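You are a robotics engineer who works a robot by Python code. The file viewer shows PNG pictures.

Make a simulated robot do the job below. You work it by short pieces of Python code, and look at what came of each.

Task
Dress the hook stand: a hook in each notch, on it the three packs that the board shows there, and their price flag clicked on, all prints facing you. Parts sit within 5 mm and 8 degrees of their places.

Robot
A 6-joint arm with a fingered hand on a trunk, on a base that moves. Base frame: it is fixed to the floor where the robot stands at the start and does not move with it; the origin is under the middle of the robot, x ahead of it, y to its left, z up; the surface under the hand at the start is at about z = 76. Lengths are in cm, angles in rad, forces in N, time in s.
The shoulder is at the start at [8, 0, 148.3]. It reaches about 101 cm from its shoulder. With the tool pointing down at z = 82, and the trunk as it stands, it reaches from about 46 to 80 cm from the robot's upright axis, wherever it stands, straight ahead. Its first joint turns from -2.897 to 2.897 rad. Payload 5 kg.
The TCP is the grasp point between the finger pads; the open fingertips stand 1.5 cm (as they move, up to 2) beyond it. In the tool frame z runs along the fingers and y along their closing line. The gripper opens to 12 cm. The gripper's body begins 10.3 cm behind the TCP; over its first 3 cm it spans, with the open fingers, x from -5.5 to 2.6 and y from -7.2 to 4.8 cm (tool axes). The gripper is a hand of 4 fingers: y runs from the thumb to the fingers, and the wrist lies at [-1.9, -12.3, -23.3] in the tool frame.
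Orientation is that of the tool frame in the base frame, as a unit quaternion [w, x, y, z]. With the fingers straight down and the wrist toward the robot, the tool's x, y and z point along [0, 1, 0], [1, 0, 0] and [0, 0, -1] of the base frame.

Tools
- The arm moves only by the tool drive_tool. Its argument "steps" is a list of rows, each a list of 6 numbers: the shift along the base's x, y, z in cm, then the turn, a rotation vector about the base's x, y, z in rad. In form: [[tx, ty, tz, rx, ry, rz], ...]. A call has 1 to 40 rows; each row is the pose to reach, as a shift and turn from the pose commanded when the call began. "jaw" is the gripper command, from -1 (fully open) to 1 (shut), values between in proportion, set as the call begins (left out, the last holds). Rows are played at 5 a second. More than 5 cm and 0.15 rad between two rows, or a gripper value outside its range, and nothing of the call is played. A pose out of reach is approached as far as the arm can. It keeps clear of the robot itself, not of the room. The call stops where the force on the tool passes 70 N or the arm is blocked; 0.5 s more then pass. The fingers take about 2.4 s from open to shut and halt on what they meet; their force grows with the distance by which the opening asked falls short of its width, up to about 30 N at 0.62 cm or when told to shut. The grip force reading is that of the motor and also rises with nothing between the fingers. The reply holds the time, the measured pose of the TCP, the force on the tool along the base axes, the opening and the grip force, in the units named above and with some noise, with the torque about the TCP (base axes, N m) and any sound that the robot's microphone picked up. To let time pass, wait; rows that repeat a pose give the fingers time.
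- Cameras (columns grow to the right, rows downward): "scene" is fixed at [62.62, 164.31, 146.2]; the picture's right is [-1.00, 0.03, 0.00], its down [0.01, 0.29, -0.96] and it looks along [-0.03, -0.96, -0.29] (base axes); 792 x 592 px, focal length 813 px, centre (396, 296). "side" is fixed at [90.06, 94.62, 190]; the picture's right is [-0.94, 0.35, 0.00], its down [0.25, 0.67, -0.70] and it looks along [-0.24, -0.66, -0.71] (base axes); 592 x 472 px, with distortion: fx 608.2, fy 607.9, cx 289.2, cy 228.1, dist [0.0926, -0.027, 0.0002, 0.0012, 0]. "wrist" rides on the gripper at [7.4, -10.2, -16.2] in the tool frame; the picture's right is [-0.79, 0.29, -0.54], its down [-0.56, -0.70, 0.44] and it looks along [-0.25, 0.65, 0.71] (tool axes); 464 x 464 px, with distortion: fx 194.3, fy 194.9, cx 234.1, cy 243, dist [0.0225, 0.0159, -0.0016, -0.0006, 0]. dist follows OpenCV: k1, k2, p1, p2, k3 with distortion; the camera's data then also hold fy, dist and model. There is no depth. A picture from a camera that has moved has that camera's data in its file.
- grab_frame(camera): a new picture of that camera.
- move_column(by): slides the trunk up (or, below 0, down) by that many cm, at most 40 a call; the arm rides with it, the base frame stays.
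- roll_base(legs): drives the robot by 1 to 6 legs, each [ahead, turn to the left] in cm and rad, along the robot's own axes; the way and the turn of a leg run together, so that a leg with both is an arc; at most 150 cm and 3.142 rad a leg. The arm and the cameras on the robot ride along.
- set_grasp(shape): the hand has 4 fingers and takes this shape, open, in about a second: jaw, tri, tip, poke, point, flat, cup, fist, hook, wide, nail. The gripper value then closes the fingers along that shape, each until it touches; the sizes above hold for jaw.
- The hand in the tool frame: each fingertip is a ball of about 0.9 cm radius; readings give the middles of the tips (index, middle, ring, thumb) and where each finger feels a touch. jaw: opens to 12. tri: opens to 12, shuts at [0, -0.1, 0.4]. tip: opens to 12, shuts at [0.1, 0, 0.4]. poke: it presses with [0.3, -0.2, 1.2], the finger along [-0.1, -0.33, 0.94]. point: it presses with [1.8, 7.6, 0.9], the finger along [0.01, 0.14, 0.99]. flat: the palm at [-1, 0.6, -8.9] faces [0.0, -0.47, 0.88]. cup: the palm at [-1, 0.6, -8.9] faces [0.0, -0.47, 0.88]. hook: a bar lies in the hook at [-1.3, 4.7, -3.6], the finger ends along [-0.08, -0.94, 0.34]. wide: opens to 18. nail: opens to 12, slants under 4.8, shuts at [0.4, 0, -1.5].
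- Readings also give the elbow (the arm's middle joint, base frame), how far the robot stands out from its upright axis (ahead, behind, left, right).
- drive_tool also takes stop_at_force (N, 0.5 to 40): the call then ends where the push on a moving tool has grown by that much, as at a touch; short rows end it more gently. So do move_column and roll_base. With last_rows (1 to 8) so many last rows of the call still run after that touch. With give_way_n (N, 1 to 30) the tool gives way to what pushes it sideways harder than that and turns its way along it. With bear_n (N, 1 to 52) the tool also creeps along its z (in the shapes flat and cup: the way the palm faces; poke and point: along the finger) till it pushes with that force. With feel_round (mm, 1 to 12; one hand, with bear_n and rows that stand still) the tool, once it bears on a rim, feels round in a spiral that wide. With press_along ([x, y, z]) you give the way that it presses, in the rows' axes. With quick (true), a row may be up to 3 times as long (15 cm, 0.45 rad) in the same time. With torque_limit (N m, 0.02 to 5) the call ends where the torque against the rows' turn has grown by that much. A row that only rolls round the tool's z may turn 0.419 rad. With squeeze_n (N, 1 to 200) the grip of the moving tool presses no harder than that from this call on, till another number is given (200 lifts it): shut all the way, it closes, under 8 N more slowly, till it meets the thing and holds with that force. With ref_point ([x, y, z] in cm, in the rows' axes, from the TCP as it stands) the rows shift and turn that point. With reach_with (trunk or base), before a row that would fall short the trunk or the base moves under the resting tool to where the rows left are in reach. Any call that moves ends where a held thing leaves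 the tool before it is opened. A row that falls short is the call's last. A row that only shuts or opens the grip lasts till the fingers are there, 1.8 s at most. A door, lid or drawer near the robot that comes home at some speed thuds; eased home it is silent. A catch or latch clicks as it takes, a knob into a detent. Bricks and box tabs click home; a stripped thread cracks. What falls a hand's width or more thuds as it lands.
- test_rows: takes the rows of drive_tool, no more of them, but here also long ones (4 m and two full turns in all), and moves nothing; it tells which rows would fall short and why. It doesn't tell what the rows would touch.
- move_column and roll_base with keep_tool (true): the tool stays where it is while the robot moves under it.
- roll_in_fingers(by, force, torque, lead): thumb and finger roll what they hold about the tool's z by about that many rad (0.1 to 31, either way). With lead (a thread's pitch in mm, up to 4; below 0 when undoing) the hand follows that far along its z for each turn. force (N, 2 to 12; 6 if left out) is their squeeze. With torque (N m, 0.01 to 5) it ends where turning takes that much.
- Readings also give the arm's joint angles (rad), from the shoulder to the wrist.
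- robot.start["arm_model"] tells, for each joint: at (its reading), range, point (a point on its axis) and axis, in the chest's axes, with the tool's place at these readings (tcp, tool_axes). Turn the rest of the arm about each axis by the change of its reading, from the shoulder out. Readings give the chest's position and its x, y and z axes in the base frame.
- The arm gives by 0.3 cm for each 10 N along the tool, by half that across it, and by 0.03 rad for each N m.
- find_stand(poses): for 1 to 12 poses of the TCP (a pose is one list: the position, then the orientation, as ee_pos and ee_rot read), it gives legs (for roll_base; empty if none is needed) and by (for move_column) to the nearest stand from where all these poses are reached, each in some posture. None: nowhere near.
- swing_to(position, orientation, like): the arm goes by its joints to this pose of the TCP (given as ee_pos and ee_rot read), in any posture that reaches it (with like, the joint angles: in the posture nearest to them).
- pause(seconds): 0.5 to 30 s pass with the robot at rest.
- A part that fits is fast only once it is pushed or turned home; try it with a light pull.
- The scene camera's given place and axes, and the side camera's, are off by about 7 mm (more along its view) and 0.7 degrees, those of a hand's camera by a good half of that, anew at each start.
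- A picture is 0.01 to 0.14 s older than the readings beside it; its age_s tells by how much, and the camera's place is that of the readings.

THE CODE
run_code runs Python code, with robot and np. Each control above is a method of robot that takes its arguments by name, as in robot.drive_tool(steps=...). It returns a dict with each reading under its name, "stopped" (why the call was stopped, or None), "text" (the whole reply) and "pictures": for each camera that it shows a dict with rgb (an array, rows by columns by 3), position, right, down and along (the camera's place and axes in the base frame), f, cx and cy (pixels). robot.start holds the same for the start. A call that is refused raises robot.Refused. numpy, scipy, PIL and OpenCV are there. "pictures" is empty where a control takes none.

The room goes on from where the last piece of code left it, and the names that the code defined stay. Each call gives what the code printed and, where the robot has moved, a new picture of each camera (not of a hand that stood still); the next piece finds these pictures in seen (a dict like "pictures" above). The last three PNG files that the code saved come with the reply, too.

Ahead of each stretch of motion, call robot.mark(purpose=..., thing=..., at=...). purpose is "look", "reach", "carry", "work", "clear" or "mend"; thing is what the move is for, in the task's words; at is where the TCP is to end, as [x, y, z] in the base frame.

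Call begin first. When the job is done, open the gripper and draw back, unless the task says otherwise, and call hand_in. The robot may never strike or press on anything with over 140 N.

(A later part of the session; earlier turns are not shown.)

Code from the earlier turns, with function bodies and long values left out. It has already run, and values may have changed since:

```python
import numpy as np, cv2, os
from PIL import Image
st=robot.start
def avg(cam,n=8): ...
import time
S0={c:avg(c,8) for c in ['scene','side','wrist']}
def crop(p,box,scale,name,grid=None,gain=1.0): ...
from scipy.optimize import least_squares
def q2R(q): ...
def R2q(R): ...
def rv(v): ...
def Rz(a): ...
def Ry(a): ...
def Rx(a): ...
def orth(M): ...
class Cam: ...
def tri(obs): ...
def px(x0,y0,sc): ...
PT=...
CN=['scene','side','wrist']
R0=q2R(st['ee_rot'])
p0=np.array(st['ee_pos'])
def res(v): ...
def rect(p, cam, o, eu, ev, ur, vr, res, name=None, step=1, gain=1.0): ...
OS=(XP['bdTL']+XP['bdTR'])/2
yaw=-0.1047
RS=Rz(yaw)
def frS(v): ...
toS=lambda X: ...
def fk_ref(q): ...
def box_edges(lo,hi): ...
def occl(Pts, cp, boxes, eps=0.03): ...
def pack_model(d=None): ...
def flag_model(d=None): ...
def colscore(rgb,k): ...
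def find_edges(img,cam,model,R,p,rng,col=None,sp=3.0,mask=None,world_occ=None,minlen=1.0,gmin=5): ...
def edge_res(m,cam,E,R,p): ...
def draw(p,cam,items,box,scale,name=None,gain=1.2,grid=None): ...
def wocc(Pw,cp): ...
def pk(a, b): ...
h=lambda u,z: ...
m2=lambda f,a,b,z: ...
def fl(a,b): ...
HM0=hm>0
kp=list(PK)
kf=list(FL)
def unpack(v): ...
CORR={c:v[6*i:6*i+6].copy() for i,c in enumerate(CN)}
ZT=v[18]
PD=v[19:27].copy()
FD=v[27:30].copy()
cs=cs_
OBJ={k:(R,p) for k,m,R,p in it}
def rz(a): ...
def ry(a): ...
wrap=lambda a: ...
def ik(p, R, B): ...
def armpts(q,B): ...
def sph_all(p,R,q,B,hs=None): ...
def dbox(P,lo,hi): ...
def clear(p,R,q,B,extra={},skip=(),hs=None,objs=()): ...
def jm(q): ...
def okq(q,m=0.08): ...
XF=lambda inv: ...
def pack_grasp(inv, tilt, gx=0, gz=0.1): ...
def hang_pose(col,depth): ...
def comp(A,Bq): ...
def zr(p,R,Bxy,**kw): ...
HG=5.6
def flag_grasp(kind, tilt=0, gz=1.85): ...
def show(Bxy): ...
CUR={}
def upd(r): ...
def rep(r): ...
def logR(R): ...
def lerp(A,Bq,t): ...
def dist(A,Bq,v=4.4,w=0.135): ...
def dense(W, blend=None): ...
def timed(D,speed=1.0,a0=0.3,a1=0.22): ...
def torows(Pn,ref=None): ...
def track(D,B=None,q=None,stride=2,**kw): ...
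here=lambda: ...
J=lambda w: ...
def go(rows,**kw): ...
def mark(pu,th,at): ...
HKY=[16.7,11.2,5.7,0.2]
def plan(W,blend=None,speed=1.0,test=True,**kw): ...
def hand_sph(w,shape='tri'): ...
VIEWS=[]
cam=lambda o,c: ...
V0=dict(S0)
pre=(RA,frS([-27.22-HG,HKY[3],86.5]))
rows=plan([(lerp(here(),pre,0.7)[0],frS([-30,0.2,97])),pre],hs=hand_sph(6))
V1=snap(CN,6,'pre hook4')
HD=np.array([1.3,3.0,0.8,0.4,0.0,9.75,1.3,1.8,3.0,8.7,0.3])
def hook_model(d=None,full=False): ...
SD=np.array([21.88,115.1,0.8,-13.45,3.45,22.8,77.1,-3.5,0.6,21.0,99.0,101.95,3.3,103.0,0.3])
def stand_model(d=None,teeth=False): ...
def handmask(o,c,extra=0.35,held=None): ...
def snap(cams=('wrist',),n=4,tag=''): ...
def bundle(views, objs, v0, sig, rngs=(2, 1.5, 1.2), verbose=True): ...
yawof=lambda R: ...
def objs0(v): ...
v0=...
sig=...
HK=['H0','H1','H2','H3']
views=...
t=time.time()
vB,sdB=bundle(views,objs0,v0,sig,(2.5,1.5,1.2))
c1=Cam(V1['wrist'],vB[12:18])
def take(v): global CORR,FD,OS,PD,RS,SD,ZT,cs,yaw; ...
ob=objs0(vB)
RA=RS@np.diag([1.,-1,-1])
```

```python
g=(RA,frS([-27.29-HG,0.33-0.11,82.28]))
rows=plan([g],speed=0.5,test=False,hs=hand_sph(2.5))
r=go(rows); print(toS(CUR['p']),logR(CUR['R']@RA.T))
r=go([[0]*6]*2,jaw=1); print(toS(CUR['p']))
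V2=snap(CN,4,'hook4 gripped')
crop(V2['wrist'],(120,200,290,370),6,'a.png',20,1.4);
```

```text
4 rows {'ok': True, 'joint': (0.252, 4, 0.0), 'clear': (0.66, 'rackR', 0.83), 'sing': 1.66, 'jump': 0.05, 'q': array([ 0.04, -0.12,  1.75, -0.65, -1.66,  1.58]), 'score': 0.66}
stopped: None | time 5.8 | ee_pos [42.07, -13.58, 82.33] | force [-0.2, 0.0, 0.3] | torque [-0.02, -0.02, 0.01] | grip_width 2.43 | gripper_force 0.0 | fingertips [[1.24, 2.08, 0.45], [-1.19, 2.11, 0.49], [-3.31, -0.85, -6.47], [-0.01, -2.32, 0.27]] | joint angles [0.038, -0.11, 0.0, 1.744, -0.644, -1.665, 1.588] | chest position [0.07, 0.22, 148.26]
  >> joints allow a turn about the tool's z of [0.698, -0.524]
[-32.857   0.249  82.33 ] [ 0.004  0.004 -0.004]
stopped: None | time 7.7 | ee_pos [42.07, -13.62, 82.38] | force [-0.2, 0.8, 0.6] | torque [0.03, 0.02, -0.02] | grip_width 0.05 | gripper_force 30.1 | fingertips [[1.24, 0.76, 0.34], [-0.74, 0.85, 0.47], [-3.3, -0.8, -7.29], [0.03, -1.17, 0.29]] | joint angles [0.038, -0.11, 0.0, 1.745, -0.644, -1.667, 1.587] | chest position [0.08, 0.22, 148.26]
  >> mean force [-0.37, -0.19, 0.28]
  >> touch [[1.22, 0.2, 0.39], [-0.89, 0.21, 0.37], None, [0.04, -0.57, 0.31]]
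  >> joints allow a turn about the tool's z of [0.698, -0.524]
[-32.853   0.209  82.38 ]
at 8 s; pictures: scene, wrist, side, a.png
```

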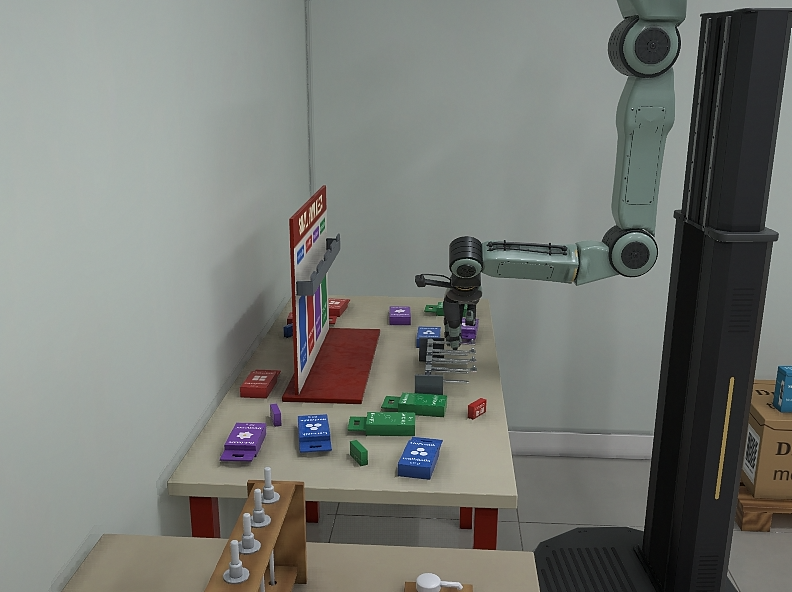

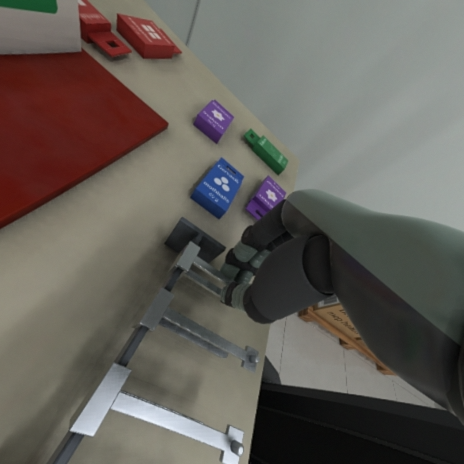

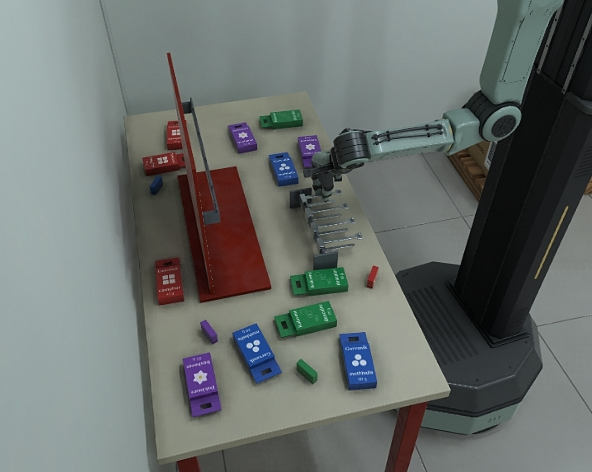

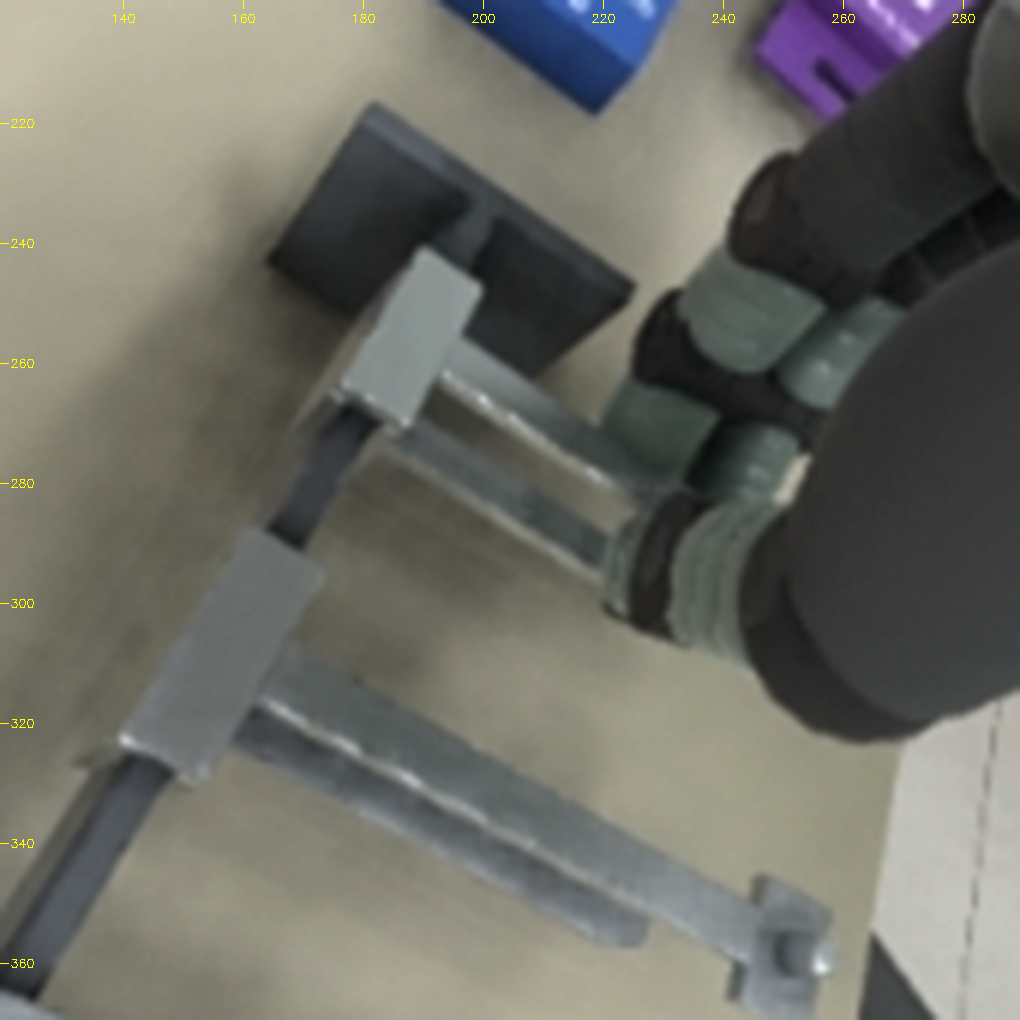

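```python
def held_hook(hg=HG):
    S=[(hg,y,z,0.7) for y in (-1,0,1) for z in (0.6,2,3.2)]+[(x,0,3.3,0.35) for x in np.arange(hg-8.6,hg,1)]+[(hg-9.7,0,0.2,0.9)]
    return np.vstack([hand_sph(1),S])
p=toS(CUR['p'])
pre=(RA,frS([-3.25-HG-1.8,-15-0.18,105.6]))
W=[(RA,frS(p+[0,0,9])),(RS@ry(-0.15)@np.diag([1.,-1,-1]),frS([-20,-11,103.5])),pre]
rows=plan(W,blend=[4.4,0.5],speed=0.9,hs=held_hook(),skip=['rack','rackR'])
assert not CUR['short']
mark('carry','hook',frS([-3.25-HG,-15.18,102.4]))
r=go(rows); print(toS(CUR['p']),logR(CUR['R']@RA.T))
V3=snap(CN,6,'hook4 before notch')
a=crop(V3['wrist'],(110,170,290,350),5.5,'a.png',20,1.3)
a=rect(V3['scene'],cam(V3,'scene'),frS([0,-15,0]),-RS[:,0],[0,0,1],(0,17),(110,98),65,'b.png',1,1.2)
```

```text
14 rows {'ok': True, 'joint': (0.149, 4, 0.33), 'clear': (0.85, 'bar', 0.98), 'sing': 1.66, 'jump': 0.07, 'q': array([ 0.34,  0.57,  1.49, -0.65, -1.83,  1.09]), 'score': 0.85}
stopped: None | time 11.0 | ee_pos [62.69, -31.27, 105.61] | force [-0.3, -0.1, -0.6] | torque [0.01, 0.03, -0.05] | grip_width 0.18 | gripper_force 30.5 | fingertips [[1.0, 1.02, 0.42], [-0.89, 0.72, 0.33], [-3.31, -0.57, -7.63], [0.06, -1.16, 0.24]] | joint angles [0.337, 0.576, 0.0, 1.484, -0.649, -1.829, 1.096] | chest position [0.09, 0.22, 148.26]
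  >> touch [[1.11, 0.41, 0.4], [-0.87, 0.11, 0.42], None, [0.09, -0.54, 0.32]]
  >> joints allow a turn about the tool's z of [0.349, -3.316]
[-10.512 -15.203 105.61 ] [ 0.002 -0.    -0.002]
at 11 s; pictures: scene, wrist, side, a.png, b.png
```

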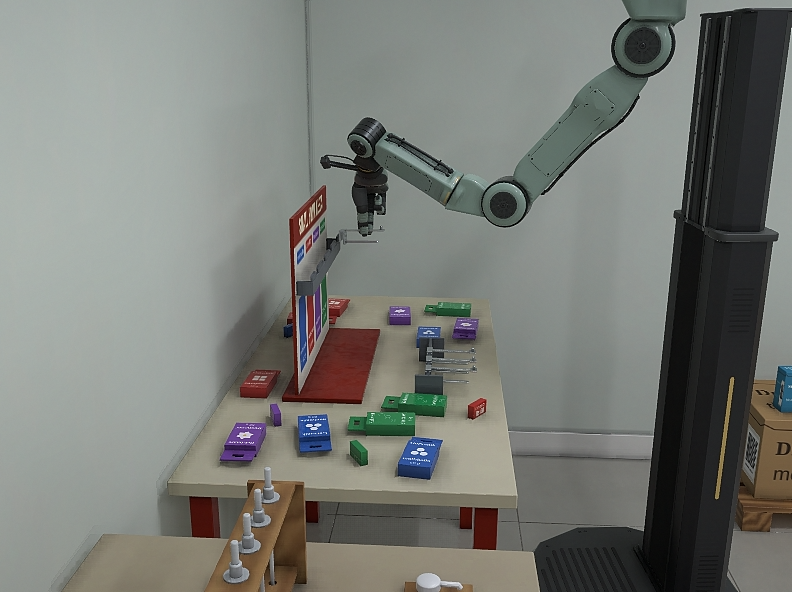

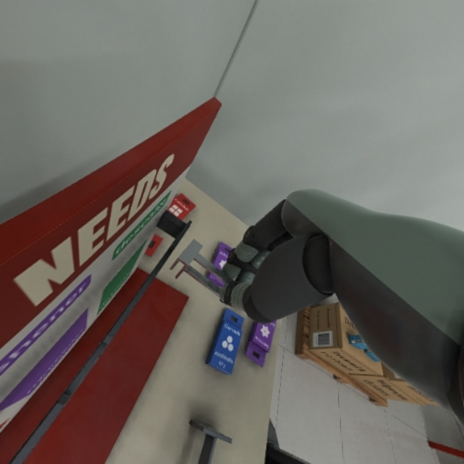

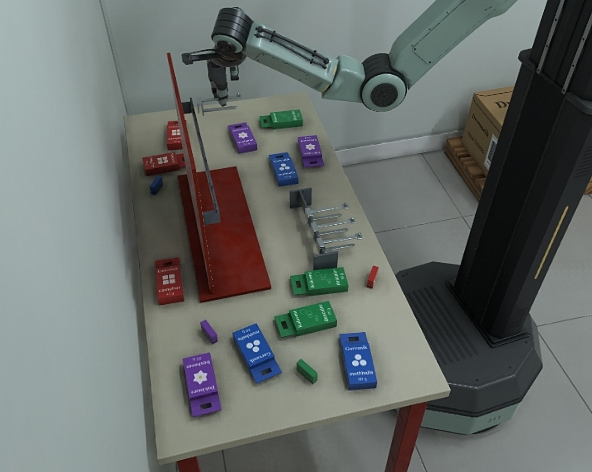

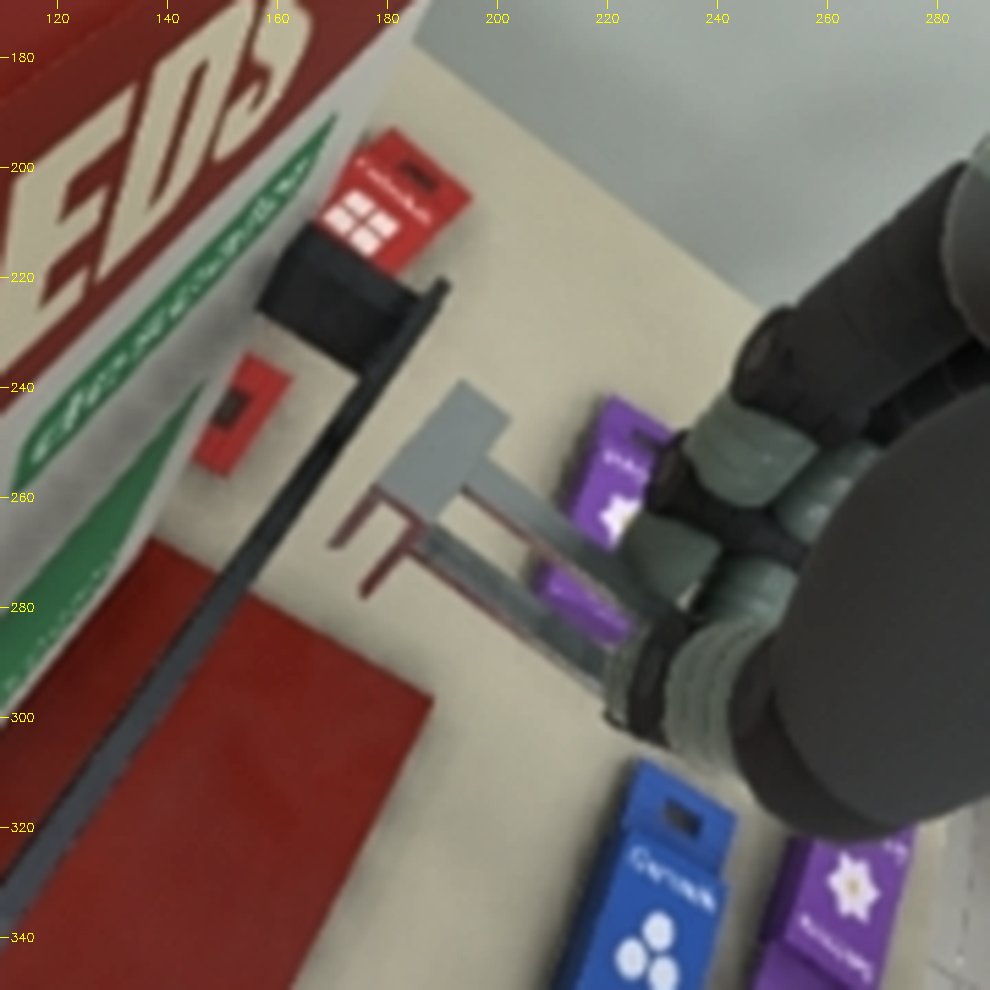

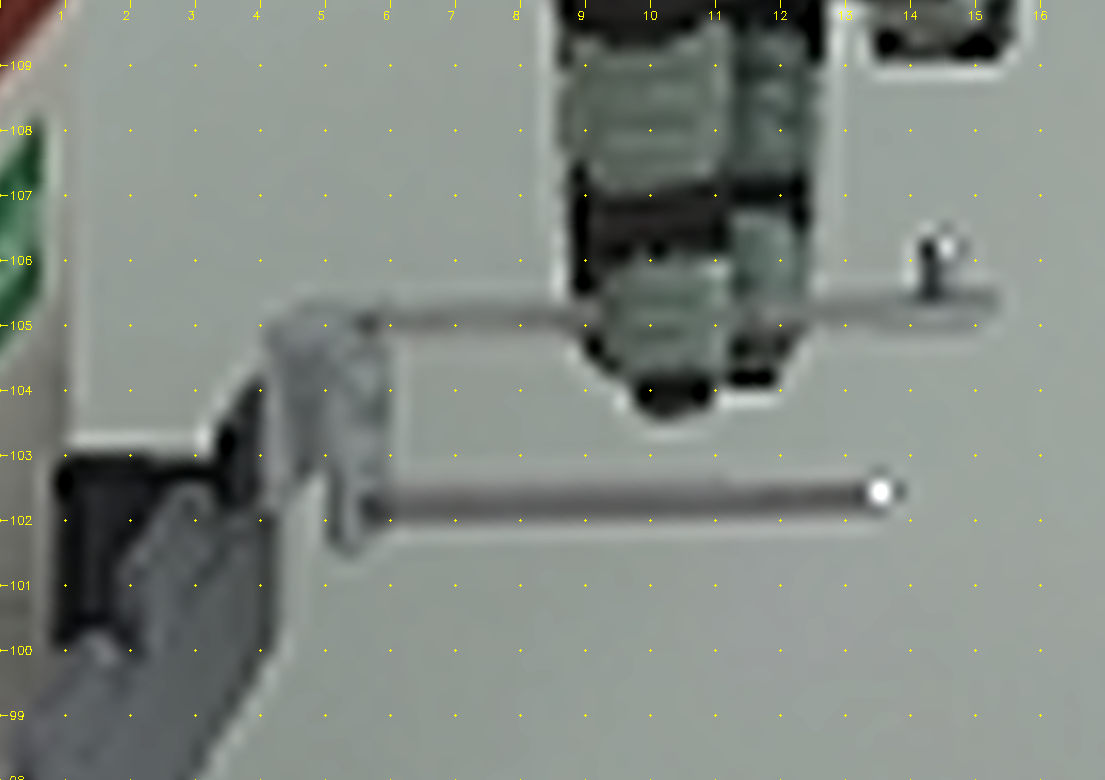

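```python
HD=np.array([1.25,3.0,0.78,0.3,0.0,9.72,1.3,1.78,2.98,8.7,0.25]); LIP=2.3
def hook_model(d=None,full=False):
    sd,sw,aw,at,ad,sx,pl,pw,pz,pt,pr=HD if d is None else d; t=0.2
    top=([-sd/2,-sw/2,-t],[sd/2,sw/2,0]); fr=([-sd/2,-sw/2,-pz-0.4],[-sd/2+t,sw/2,0]); lip=([sd/2-t,-sw/2,-LIP],[sd/2,sw/2,0])
    arm=([-sx+pl/2,-aw/2,-ad-at],[-sd/2,aw/2,-ad]); plt=([-sx-pl/2,-pw/2,-ad-at],[-sx+pl/2,pw/2,-ad]); prg=([-pt,-0.4,-pz-0.17],[-sd/2,0.4,-pz+0.17]); stud=([-sx-.25,-.25,-ad],[-sx+.25,.25,1.0-ad])
    E=[e for e in box_edges(*top) if e[0][2]==0 and e[1][2]==0]+[e for e in box_edges(*arm) if abs(e[0][0]-e[1][0])>1]+[e for e in box_edges(*plt) if abs(e[0][2]-e[1][2])<1e-9]
    if full: E+=box_edges(*fr)+box_edges(*lip)+box_edges(*prg)+box_edges(*stud)
    return np.array(E),[top,fr,lip,arm,plt,prg,stud]
def objs1(v): return objs0(v)
views=[(V0,'scene',kp+kf+['S']),(V0,'side',kp+kf+['S']),(V0,'wrist',kp+kf+['S']),(V1,'wrist',['P2','P3','B3','G3','R3','S']),(V2,'wrist',['P2','P3','B3','G3','R3','S']),(V3,'wrist',['P2','P3','B3','R3','S'])]
sig1=sig.copy(); sig1[30:41]=0; sig1[59:79]=0
vC,sdC=bundle(views,objs0,vB,sig1,(2,1.2))
print('cam',vC[:18],'\nsd',sdC[:18],'\nZT',vC[18],'PD',vC[19:27],'FD',vC[27:30],'\nSD',vC[41:59],sdC[41:59])
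take(vC); ob=objs0(vC)
for k in kp+kf: OBJ[k]=ob[k][1:3]
RA=RS@np.diag([1.,-1,-1]); RH=RS@np.array([[0,0,-1.],[0,1,0],[1,0,0]])
def fit_hook(o,pts,touch,guess=None,extra=None):
    # pts: (cam, point on the hook, pixel); returns the hook's pose in the tool frame
    Rt,pt=o['pose']; Rn=np.diag([1.,-1,-1]); pn=np.array([HG,-0.18,0.2]); cm={c:cam(o,c) for c in CN if c in o}
    def pose(x): return rv(x[3:6])@Rn,pn+x[:3]
    def f(x):
        R,p=pose(x); r=[]
        for c,X,u in pts: r+=list((cm[c].proj(pt+Rt@(p+R@np.array(X)))-u)/(0.35 if c=='wrist' else 0.6))
        for t,sg in zip(touch,(-1,-1,0,1)):
            if t is not None:
                h=R.T@(np.array(t)-p); r+=[(h[1]-sg*HD[2]/2)/0.04,(h[2]+0.15)/0.1]
        return np.r_[r,x[:3]/1.0,x[3:]/0.2]
    s=least_squares(f,np.zeros(6),loss='soft_l1'); print('res',f(s.x)[:-6].round(1)); return pose(s.x)
w=px(110,170,5.5); sd=HD[0]/2
sp=lambda a,b:cam(V3,'scene').proj(frS([-a,-15,b]))
pts=[('wrist',[sd,-1.5,0],w(462,379)),('wrist',[-sd,-1.5,0],w(511,417)),('wrist',[sd,1.5,0],w(379,481)),('wrist',[-sd,1.5,0],w(428,521)),
('wrist',[sd-.1,1.5,-LIP],w(333,547)),('wrist',[-sd+.1,1.5,-3.38],w(365,596))]
Hh=fit_hook(V3,pts,r['touch']); Hw=comp(V3['pose'],Hh); print(Hh[1],logR(Hh[0]@np.diag([1.,-1,-1])),'| stand frame',toS(Hw[1]),logR(RS.T@Hw[0]))
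it=[(hook_model(None,True),*Hw),(stand_model(None,True),RS,OS)]
draw(V3['wrist'],cam(V3,'wrist'),it,(140,205,250,315),9,'a.png',1.5); draw(V3['scene'],cam(V3,'scene'),it,(315,215,395,265),12,'b.png');
```

```text
code11:52: RuntimeWarning: invalid value encountered in cast
  if mask is not None: ok&=~mask[np.clip(uv[:,1].round().astype(int),0,H-1),np.clip(uv[:,0].round().astype(int),0,W-1)]
 scene [('P1', 81, 0.16), ('B1', 70, 0.12), ('G1', 97, 0.11), ('G2', 76, 0.17), ('B2', 78, 0.15), ('R1', 55, 0.18), ('P2', 54, 0.19), ('B3', 15, 0.16), ('P3', 30, 0.29), ('G3', 49, 0.11), ('R2', 13, 0.13), ('R3', 35, 0.21), ('P', 18, 0.09), ('G', 39, 0.08), ('R', 35, 0.14), ('B', 15, 0.15), ('S', 330, 0.15)]
 side [('P1', 103, 0.11), ('B1', 83, 0.11), ('G1', 91, 0.09), ('G2', 84, 0.11), ('B2', 76, 0.13), ('R1', 67, 0.1), ('P2', 43, 0.14), ('B3', 48, 0.13), ('P3', 36, 0.1), ('G3', 57, 0.1), ('R2', 62, 0.11), ('R3', 23, 0.17), ('P', 30, 0.08), ('G', 35, 0.08), ('R', 15, 0.08), ('B', 26, 0.11), ('S', 431, 0.11)]
 wrist [('P1', 97, 0.07), ('B1', 100, 0.11), ('G1', 49, 0.12), ('G2', 64, 0.1), ('P2', 54, 0.09), ('B3', 128, 0.07), ('P3', 27, 0.21), ('G3', 30, 0.15), ('R3', 28, 0.08), ('P', 22, 0.07), ('S', 198, 0.08)]
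pre hook4 wrist [('P2', 61, 0.16), ('P3', 19, 0.09), ('B3', 91, 0.37), ('G3', 67, 0.21), ('R3', 90, 0.22), ('S', 99, 0.11)]
hook4 gripped wrist [('P2', 35, 0.86), ('P3', 29, 0.6), ('B3', 78, 0.62), ('G3', 67, 0.53), ('R3', 49, 0.87), ('S', 24, 0.24)]
hook4 before notch wrist [('P2', 28, 0.2), ('P3', 23, 0.17), ('B3', 88, 0.16), ('R3', 19, 0.25), ('S', 152, 0.21)]
cam [-0.81  -0.047 -0.109  0.001  0.009 -0.001 -0.994  0.636  0.639 -0.002 -0.003  0.002 -0.319  0.075 -0.154 -0.004  0.002 -0.001] 
sd [0.151 0.08  0.126 0.    0.001 0.    0.111 0.128 0.115 0.001 0.001 0.001 0.034 0.035 0.026 0.001 0.001 0.001] 
ZT 75.84597333921764 PD [9.427 5.735 2.365 3.525 0.245 1.966 2.176 1.054] FD [1.37  4.768 2.768] 
SD [ 21.943 114.82    0.767 -13.44    3.435  22.927  76.921  -3.512   0.557  21.     98.706 101.868   3.3   103.      0.3    74.654 -17.259  -0.11 ] [0.03  0.034 0.016 0.02  0.025 0.021 0.028 0.017 0.017 0.058 0.052 0.064 0.    0.    0.    0.02  0.026 0.001]
res [-1.5 -0.7  0.5  0.2 -3.6 -0.8  2.   1.   1.8 -2.3 -0.1  1.8 -0.9  1.3  0.3 -0.4  0.   0.6]
[5.499 0.508 0.665] [ 0.079 -0.069  0.122] | stand frame [ -4.86  -15.722 104.943] [ 0.08   0.069 -0.118]
at 11 s; pictures: a.png, b.png
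```

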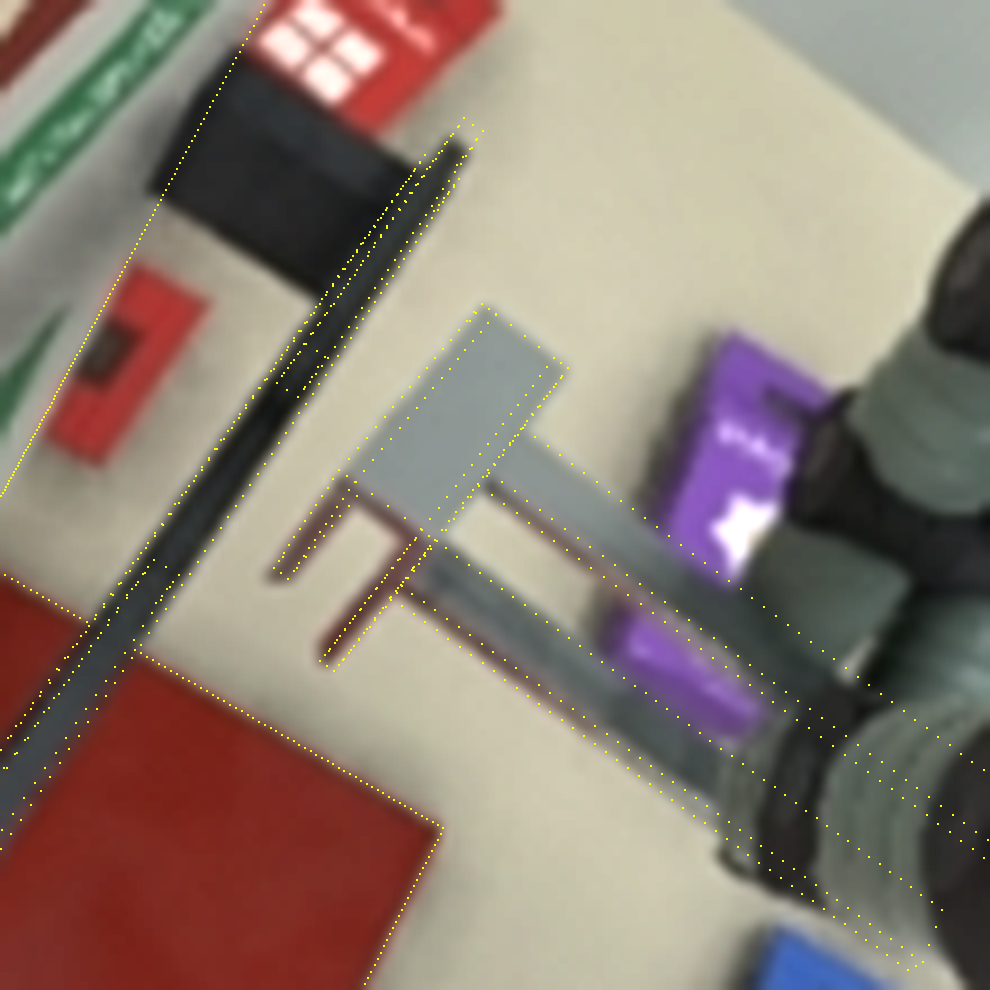

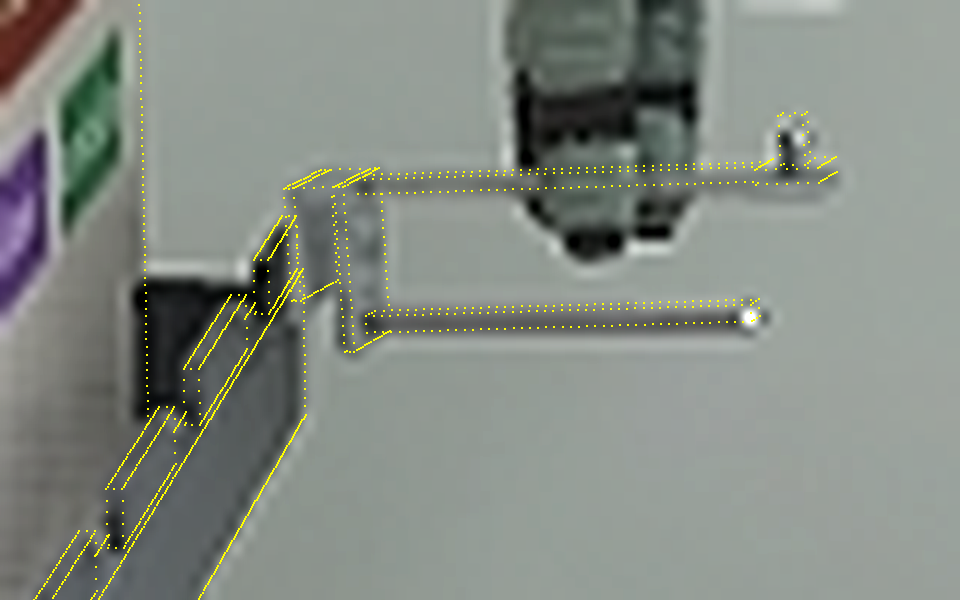

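```python
import warnings; warnings.filterwarnings('ignore')
for o in (V0,V1,V2,V3):
    c=Cam(o['wrist']); R,p=o['pose']; print(R.T@(c.p-p),logR(R.T@c.R))
for i in range(4):
    g=robot.grab_frame(camera='wrist'); pp=g['pictures']['wrist']; print(pp['position'],pp['along'],pp['right'],pp['age_s'],g.get('ee_pos'),g.get('ee_rot'))
import copy
def view_fit(o,c,items,corr,rngs=(3,2,1.2),sp=(0.3,0.01),mask=None):
    img=o[c]['rgb'].astype(np.float32); m=handmask(o,c) if mask is None else mask; b=Cam(o[c],corr); x=np.zeros(6)
    def mk(x): k=copy.copy(b); k.p=b.p+x[:3]; k.R=rv(x[3:])@b.R; return k
    for rng in rngs:
        k=mk(x); M=[(it,find_edges(img,k,*it[:3],rng,it[3],2.5,m,wocc if it[3] else None)) for it in items]
        def f(x):
            k=mk(x); r=np.concatenate([edge_res(e,k,it[0][0],it[1],it[2])/0.3 for it,e in M]); r=np.sign(r)*np.sqrt(np.log1p(r*r/2.25)*2.25)*0.5
            return np.r_[r,x[:3]/sp[0],x[3:]/sp[1]]
        s=least_squares(f,x); x=s.x
    k=mk(x); r=np.concatenate([edge_res(e,k,it[0][0],it[1],it[2]) for it,e in M])
    return x,np.sqrt(np.diag(np.linalg.inv(s.jac.T@s.jac))),round(float(np.median(abs(r))),2),len(r),k
take(vB); ob=objs0(vB)
for k in kp+kf: OBJ[k]=ob[k][1:3]
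for o in (V1,V2,V3):
    x=view_fit(o,'wrist',[ob[k] for k in ['P2','P3','B3','G3','R3','S']],CORR['wrist']); print(o['tag'],x[:4])
```

```text
[  7.556 -10.14  -16.229] [-0.61   0.838  2.452]
[  7.58  -10.08  -16.209] [-0.607  0.841  2.455]
[  7.341 -10.128 -16.023] [-0.61   0.838  2.454]
[  7.316 -10.083 -16.041] [-0.609  0.837  2.453]
[ 71.03 -22.05 121.67] [-0.32  -0.62  -0.716] [-0.815 -0.205  0.542] 0.019 None None
[ 71.03 -22.05 121.67] [-0.32  -0.62  -0.716] [-0.815 -0.205  0.542] 0.019 None None
[ 71.03 -22.05 121.67] [-0.32  -0.62  -0.716] [-0.815 -0.205  0.542] 0.019 None None
[ 71.03 -22.05 121.67] [-0.32  -0.62  -0.716] [-0.815 -0.205  0.542] 0.019 None None
pre hook4 (array([ 0.014, -0.025, -0.063, -0.001,  0.001,  0.   ]), array([0.038, 0.034, 0.047, 0.001, 0.001, 0.001]), 0.1, 426)
hook4 gripped (array([ 0.077, -0.094,  0.087, -0.002, -0.003,  0.002]), array([0.033, 0.031, 0.041, 0.001, 0.001, 0.001]), 0.08, 409)
hook4 before notch (array([-0.161,  0.016,  0.478,  0.003, -0.011,  0.003]), array([0.027, 0.095, 0.041, 0.002, 0.001, 0.001]), 0.12, 316)
at 11 s; pictures: none, as the robot has not moved
```

```python
c_=Cam(V0['wrist']); HE=(R0.T@c_.R,R0.T@(c_.p-p0))
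def bundle(views,objs,v0,sig,rngs=(2,1.5,1.2),verbose=True,mode='cam',pv=(0.05,0.0015),vstart=None):
    nv=len(v0); wi=[i for i,(o,c,_) in enumerate(views) if c=='wrist']
    v0=np.r_[v0,np.zeros(6*len(wi))]; sig=np.r_[sig,np.tile([pv[0]]*3+[pv[1]]*3,len(wi))]; v=v0.copy(); free=sig>0
    if vstart is not None: v[:nv]=vstart
    ims=[o[c]['rgb'].astype(np.float32) for o,c,_ in views]; ms=[(HM0 if (o is V0 and c=='wrist') else handmask(o,c)) for o,c,_ in views]
    base=[Cam(o[c]) for o,c,_ in views]
    if mode=='ee':
        for i in wi: base[i].R,base[i].p=comp(views[i][0]['pose'],HE)
    def cams(v):
        out=[]
        for i,(b,(o,c,_)) in enumerate(zip(base,views)):
            k=copy.copy(b); cr=v[6*CN.index(c):6*CN.index(c)+6]; k.p=b.p+b.R@cr[:3]; k.R=b.R@rv(cr[3:])
            if i in wi: e=v[nv+6*wi.index(i):][:6]; k.p=k.p+e[:3]; k.R=rv(e[3:])@k.R
            out.append(k)
        return out
    for rng in rngs:
        ob=objs(v); cm=cams(v); M=[]
        for i,(o,c,ks) in enumerate(views):
            for k in ks:
                m,R,p,col=ob[k]; e=find_edges(ims[i],cm[i],m,R,p,rng,col,3,ms[i],wocc if col else None,minlen=0.9)
                if e is not None and len(e['idx'])>2: M.append((i,k,e))
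        def f(x,split=False):
            u=v.copy(); u[free]=x; ob=objs(u); cm=cams(u)
            r=[edge_res(e,cm[i],ob[k][0][0],ob[k][1],ob[k][2])/0.3 for i,k,e in M]
            if split: return r
            r=np.concatenate(r); r=np.sign(r)*np.sqrt(np.log1p(r*r/2.25)*2.25)*0.5
            return np.r_[r,(x-v0[free])/sig[free]]
        s=least_squares(f,v[free],x_scale=sig[free],max_nfev=6); v[free]=s.x
    if verbose:
        rr=f(s.x,True)
        for i,(o,c,_) in enumerate(views):
            a=np.concatenate([r for (j,k,e),r in zip(M,rr) if j==i]); print(o.get('tag',''),c,len(a),round(float(np.median(abs(a))*0.3),3),v[nv+6*wi.index(i):][:6].round(4) if i in wi else '')
        print('cost',s.cost)
    sd=np.zeros(len(v)); sd[free]=np.sqrt(np.diag(np.linalg.inv(s.jac.T@s.jac)))
    bundle.cams=cams(v)
    return v[:nv],sd[:nv]
vp=vB.copy(); vp[:18]=0
OUT={}
for mode in ('cam','ee'):
    vv,sd_=bundle(views,objs0,vp,sig1,(3,2,1.2),mode=mode,pv=(0.1,0.003),vstart=vB); OUT[mode]=(vv,sd_,bundle.cams)
    print(mode,'cam',vv[:18],'\nZT',vv[18],'\nSD',vv[41:59])
```

```text
scene 908 0.145 
 side 1141 0.111 
 wrist 683 0.097 [-0.024 -0.023 -0.004 -0.001  0.001 -0.001]
pre hook4 wrist 377 0.096 [-0.038 -0.004 -0.087  0.     0.003 -0.   ]
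hook4 gripped wrist 356 0.083 [ 0.045 -0.058  0.034 -0.001 -0.001  0.001]
hook4 before notch wrist 311 0.135 [ 0.041  0.06   0.06   0.001 -0.002  0.001]
cost 176.98163639068417
cam cam [-0.012 -0.091 -0.339  0.002  0.005 -0.003 -0.459  0.638  0.468 -0.001 -0.006 -0.002 -0.159  0.032 -0.243 -0.    -0.001 -0.004] 
ZT 75.89744480073061 
SD [ 21.975 114.954   0.776 -13.49    3.436  22.927  76.962  -3.515   0.563  21.016  98.813 101.943   3.3   103.      0.3    74.655 -17.232  -0.105]
 scene 903 0.14 
 side 1142 0.109 
 wrist 675 0.089 [-0.035  0.004  0.08  -0.002  0.001  0.001]
pre hook4 wrist 378 0.101 [ 0.096 -0.049 -0.005 -0.001  0.001 -0.   ]
hook4 gripped wrist 354 0.074 [-0.046 -0.027 -0.043 -0.001 -0.001  0.   ]
hook4 before notch wrist 305 0.136 [-0.043  0.066 -0.039  0.001 -0.002  0.   ]
cost 176.9839654759359
ee cam [ 0.035 -0.115 -0.341  0.002  0.004 -0.003 -0.461  0.598  0.446 -0.002 -0.007 -0.002 -0.131  0.086 -0.128 -0.    -0.001 -0.003] 
ZT 75.8996903549002 
SD [ 21.967 114.951   0.782 -13.488   3.44   22.93   76.956  -3.507   0.462  21.013  98.8   102.031   3.3   103.      0.3    74.71  -17.25   -0.104]
at 11 s; pictures: none, as the robot has not moved
```

```python
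vA=(OUT['cam'][0]+OUT['ee'][0])/2; vA[49]=0.55; vA[52]=101.95
take(vA); ob=objs0(vA)
for k in kp+kf: OBJ[k]=ob[k][1:3]
RA=RS@np.diag([1.,-1,-1]); RH=RS@np.array([[0,0,-1.],[0,1,0],[1,0,0]])
def cam(o,c):
    k=Cam(o[c])
    if c=='wrist': k.R,k.p=lerp((k.R,k.p),comp(o['pose'],HE),0.5)
    k.p=k.p+k.R@CORR[c][:3]; k.R=k.R@rv(CORR[c][3:]); return k
def view_fit(o,c,items,rngs=(3,2,1.2),sp=(0.08,0.0025),mask=None):
    img=o[c]['rgb'].astype(np.float32); m=handmask(o,c) if mask is None else mask; b=cam(o,c); x=np.zeros(6)
    def mk(x): k=copy.copy(b); k.p=b.p+x[:3]; k.R=rv(x[3:])@b.R; return k
    for rng in rngs:
        k=mk(x); M=[(it,find_edges(img,k,*it[:3],rng,it[3],2.5,m,wocc if it[3] else None)) for it in items]
        def f(x):
            k=mk(x); r=np.concatenate([edge_res(e,k,it[0][0],it[1],it[2])/0.3 for it,e in M]); r=np.sign(r)*np.sqrt(np.log1p(r*r/2.25)*2.25)*0.5
            return np.r_[r,x[:3]/sp[0],x[3:]/sp[1]]
        s=least_squares(f,x); x=s.x
    k=mk(x); r=np.concatenate([edge_res(e,k,it[0][0],it[1],it[2]) for it,e in M])
    print('view',x.round(4),'med',round(float(np.median(abs(r))),2),len(r)); return k
def hook_model(d=None,full=False):
    sd,sw,aw,at,ad,sx,pl,pw,pz,pt,pr=HD if d is None else d; t=0.2
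    top=([-sd/2,-sw/2,-t],[sd/2,sw/2,0]); fr=([-sd/2,-sw/2,-pz-0.45],[-sd/2+t,sw/2,0]); lip=([sd/2-t,-sw/2,-LIP],[sd/2,sw/2,0])
    arm=([-sx+pl/2,-aw/2,-ad-at],[-sd/2,aw/2,-ad]); plt=([-sx-pl/2,-pw/2,-ad-at],[-sx+pl/2,pw/2,-ad]); prg=([-pt,-.23,-pz-0.23],[-sd/2,.23,-pz+0.23]); stud=([-sx-.25,-.25,-ad],[-sx+.25,.25,1.0-ad])
    E=[e for e in box_edges(*top) if e[0][2]==0 and e[1][2]==0]+[e for e in box_edges(*arm) if abs(e[0][0]-e[1][0])>1]+[e for e in box_edges(*plt) if abs(e[0][2]-e[1][2])<1e-9]
    if full: E+=box_edges(*fr)+box_edges(*lip)+box_edges(*prg)+box_edges(*stud)
    return np.array(E),[top,fr,lip,arm,plt,prg,stud]
k3=view_fit(V3,'wrist',[ob[k] for k in ['P2','P3','B3','R3','S']])
def fit_hook(o,kw,pts,touch,free=False):
    Rt,pt=o['pose']; Rn=np.diag([1.,-1,-1]); pn=np.array([HG,-0.18,0.2]); cm={c:cam(o,c) for c in CN if c in o}; cm['wrist']=kw
    def pose(x): return rv(x[3:6])@Rn,pn+x[:3]
    def f(x):
        R,p=pose(x); r=[]
        for c,X,u in pts:
            X=X(x[6:]) if callable(X) else X
            r+=list((cm[c].proj(pt+Rt@(p+R@np.array(X)))-u)/(0.35 if c=='wrist' else 0.4))
        for t,sg in zip(touch,(-1,-1,0,1)):
            if t is not None:
                h=R.T@(np.array(t)+x[9:12]-p); r+=[(h[1]-sg*HD[2]/2)/0.03,(h[2]+0.15)/0.1]
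        return np.r_[r,x[:3]/1.0,x[3:6]/0.2,x[6:9]/0.15,x[9:12]/0.1]
    s=least_squares(f,np.zeros(12),loss='soft_l1'); print('res',f(s.x)[:-12].round(1),'dims',s.x[6:]); return pose(s.x)
CB=Cam(V3['scene'],vB[:6]); sp=lambda a,b:CB.proj(np.array([vB[56],vB[57],0])+rz(vB[58])@np.array([-a,-15,b]))
pts=[('wrist',[sd,-1.5,0],w(462,379)),('wrist',[-sd,-1.5,0],w(511,417)),('wrist',[sd,1.5,0],w(379,481)),('wrist',[-sd,1.5,0],w(428,521)),
('wrist',lambda d:[sd-.1,1.5,-LIP+d[0]],w(333,547)),('wrist',lambda d:[-sd+.1,1.5,-3.43+d[1]],w(365,596)),
('scene',lambda d:[-8.5,0,-2.98+d[2]],sp(13.6,102.38)),('scene',lambda d:[-0.7,0,-2.98+d[2]],sp(5.6,102.17)),('scene',[-9.72,0,-0.15],sp(14.5,105.3)),('scene',[-0.7,0,-0.15],sp(5.6,105.05)),('scene',lambda d:[-sd+.1,1.5,-3.43+d[1]],sp(5.3,101.45))]
Hh=fit_hook(V3,k3,pts,r['touch']); Hw=comp(V3['pose'],Hh); print(Hh[1],logR(Hh[0]@np.diag([1.,-1,-1])),'| stand frame',toS(Hw[1]),logR(RS.T@Hw[0]))
it=[(hook_model(None,True),*Hw),(stand_model(None,True),RS,OS)]
a=draw(V3['wrist'],k3,it,(140,205,250,315),7,None,1.9); b=draw(V3['side'],cam(V3,'side'),it,(180,85,250,125),11,None,1.3)
Image.fromarray(np.vstack([a,b])).save('a.png'); draw(V3['scene'],cam(V3,'scene'),it,(315,215,395,265),12,'b.png');
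```

```text
view [-0.01   0.06   0.021  0.001 -0.002  0.001] med 0.13 347
res [-0.5 -0.3  0.9  0.8 -3.4 -0.8  1.5  1.2  0.  -0.6 -0.3  0.1 -1.7 -0.3  2.2  0.2 -0.  -0.4  1.   0.2 -0.2 -0.3 -0.9  0.8  0.6 -0.7  0.3  0.4] dims [-0.282  0.013 -0.023 -0.006  0.026  0.05 ]
[5.563 0.578 0.62 ] [ 0.06  -0.056  0.126] | stand frame [ -4.9   -15.79  104.989] [ 0.062  0.057 -0.127]
at 11 s; pictures: a.png, b.png
```

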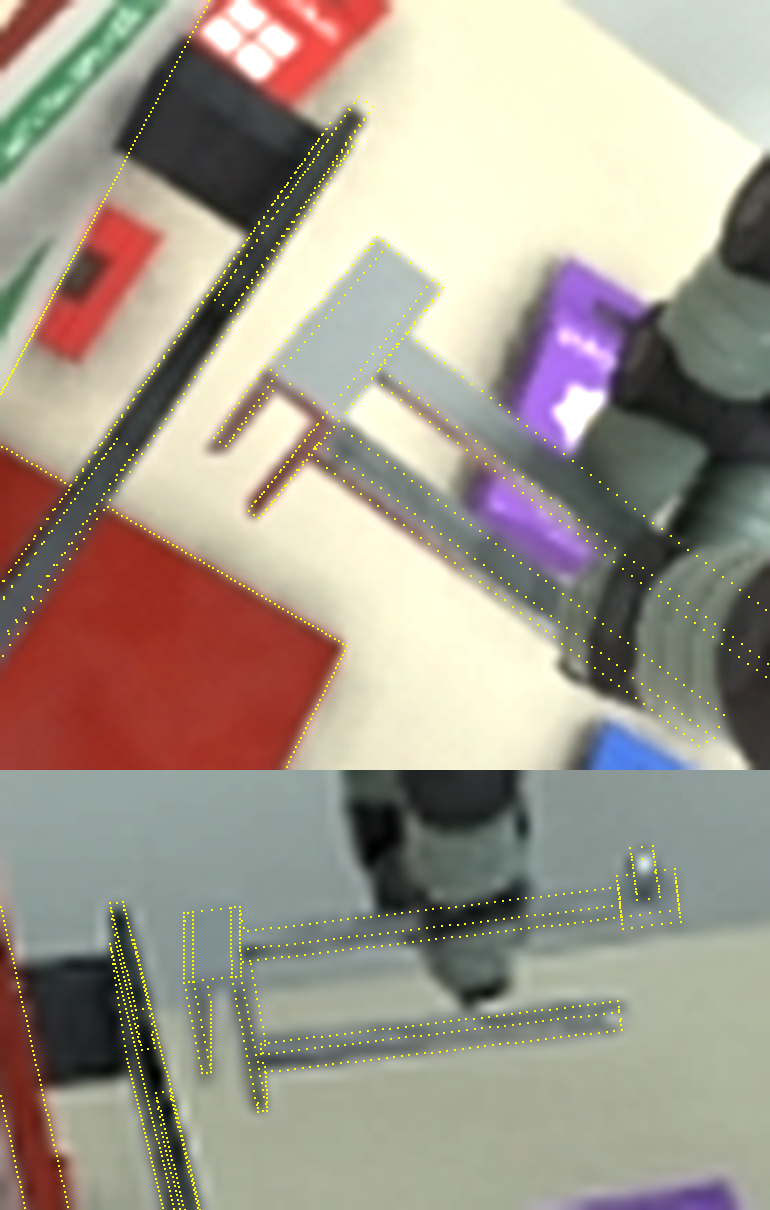

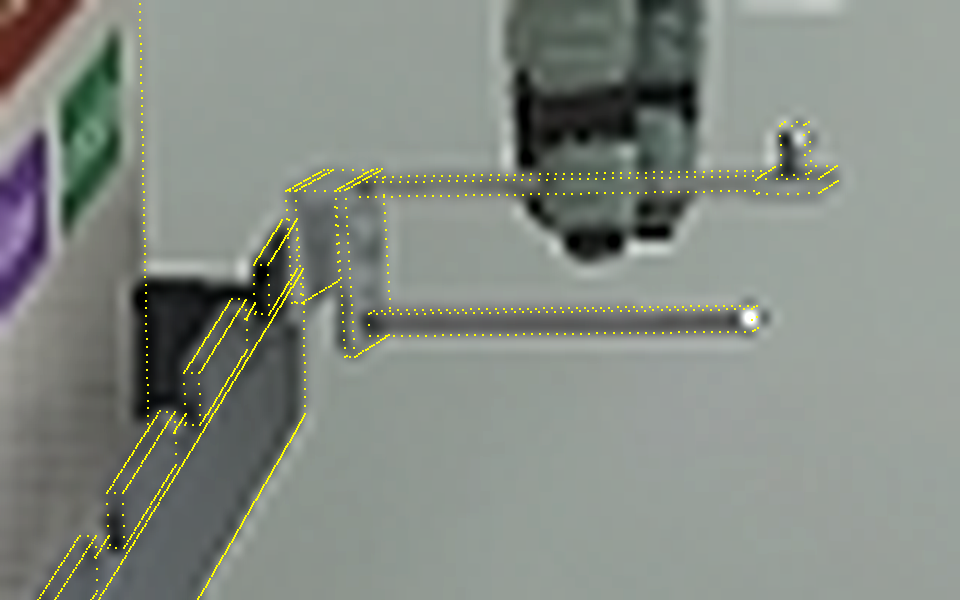

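```python
LIP=2.55; BX=SD[7]+SD[8]/2; print(BX)
def inv(A): return A[0].T,-A[0].T@A[1]
def tool_for(objpose,inhand): return comp(objpose,inv(inhand))
hk=lambda x,y,z:tool_for((RS,frS([x,y,z])),Hh)
rows=plan([hk(-4.0,-15.1,106.2),hk(BX,-15,106.1),hk(BX,-15,104.8)],blend=[0.5,0.4],speed=0.3,hs=hand_sph(1))
assert not CUR['short']
r=go(rows); Hw=comp(here(),Hh); print(toS(Hw[1]),logR(RS.T@Hw[0]))
V4=snap(CN,5,'hook4 over notch')
k4=view_fit(V4,'wrist',[ob[k] for k in ['P2','P3','B3','R3','S']])
it=[(hook_model(None,True),*Hw),(stand_model(None,True),RS,OS)]
a=crop(V4['wrist'],(140,205,250,315),7,None,10,1.9); b=draw(V4['wrist'],k4,it,(140,205,250,315),7,None,1.9); Image.fromarray(np.hstack([a,b])).save('a.png')
a=crop(V4['scene'],(315,215,385,265),11,None,10,1.3); b=draw(V4['scene'],cam(V4,'scene'),it,(315,215,385,265),11,None,1.3); Image.fromarray(np.hstack([a,b])).save('b.png')
```

```text
-3.2360295266065977
6 rows {'ok': True, 'joint': (0.178, 4, 0.0), 'clear': (3.45, 'bar', 0.95), 'sing': 1.69, 'jump': 0.03, 'q': array([ 0.33,  0.53,  1.53, -0.65, -1.69,  1.04]), 'score': 1.1866666666666668}
stopped: None | time 12.7 | ee_pos [64.17, -31.43, 105.04] | force [-2.0, 0.0, -0.2] | torque [0.0, 0.05, 0.0] | grip_width 0.21 | gripper_force 30.2 | fingertips [[1.11, 0.96, 0.53], [-1.18, 0.65, 0.4], [-3.31, -0.57, -7.63], [0.06, -1.16, 0.24]] | joint angles [0.321, 0.524, 0.0, 1.531, -0.651, -1.689, 1.044] | chest position [-0.07, -0.07, 148.3]
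  >> touch [[1.16, 0.36, 0.51], [-1.11, 0.22, 0.33], None, [0.1, -0.53, 0.35]]
  >> joints allow a turn about the tool's z of [0.698, -3.316]
[ -3.353 -15.118 104.781] [-0.004 -0.005 -0.001]
view [ 0.069  0.061  0.073  0.001 -0.001  0.   ] med 0.14 378
at 13 s; pictures: scene, wrist, side, a.png, b.png
```

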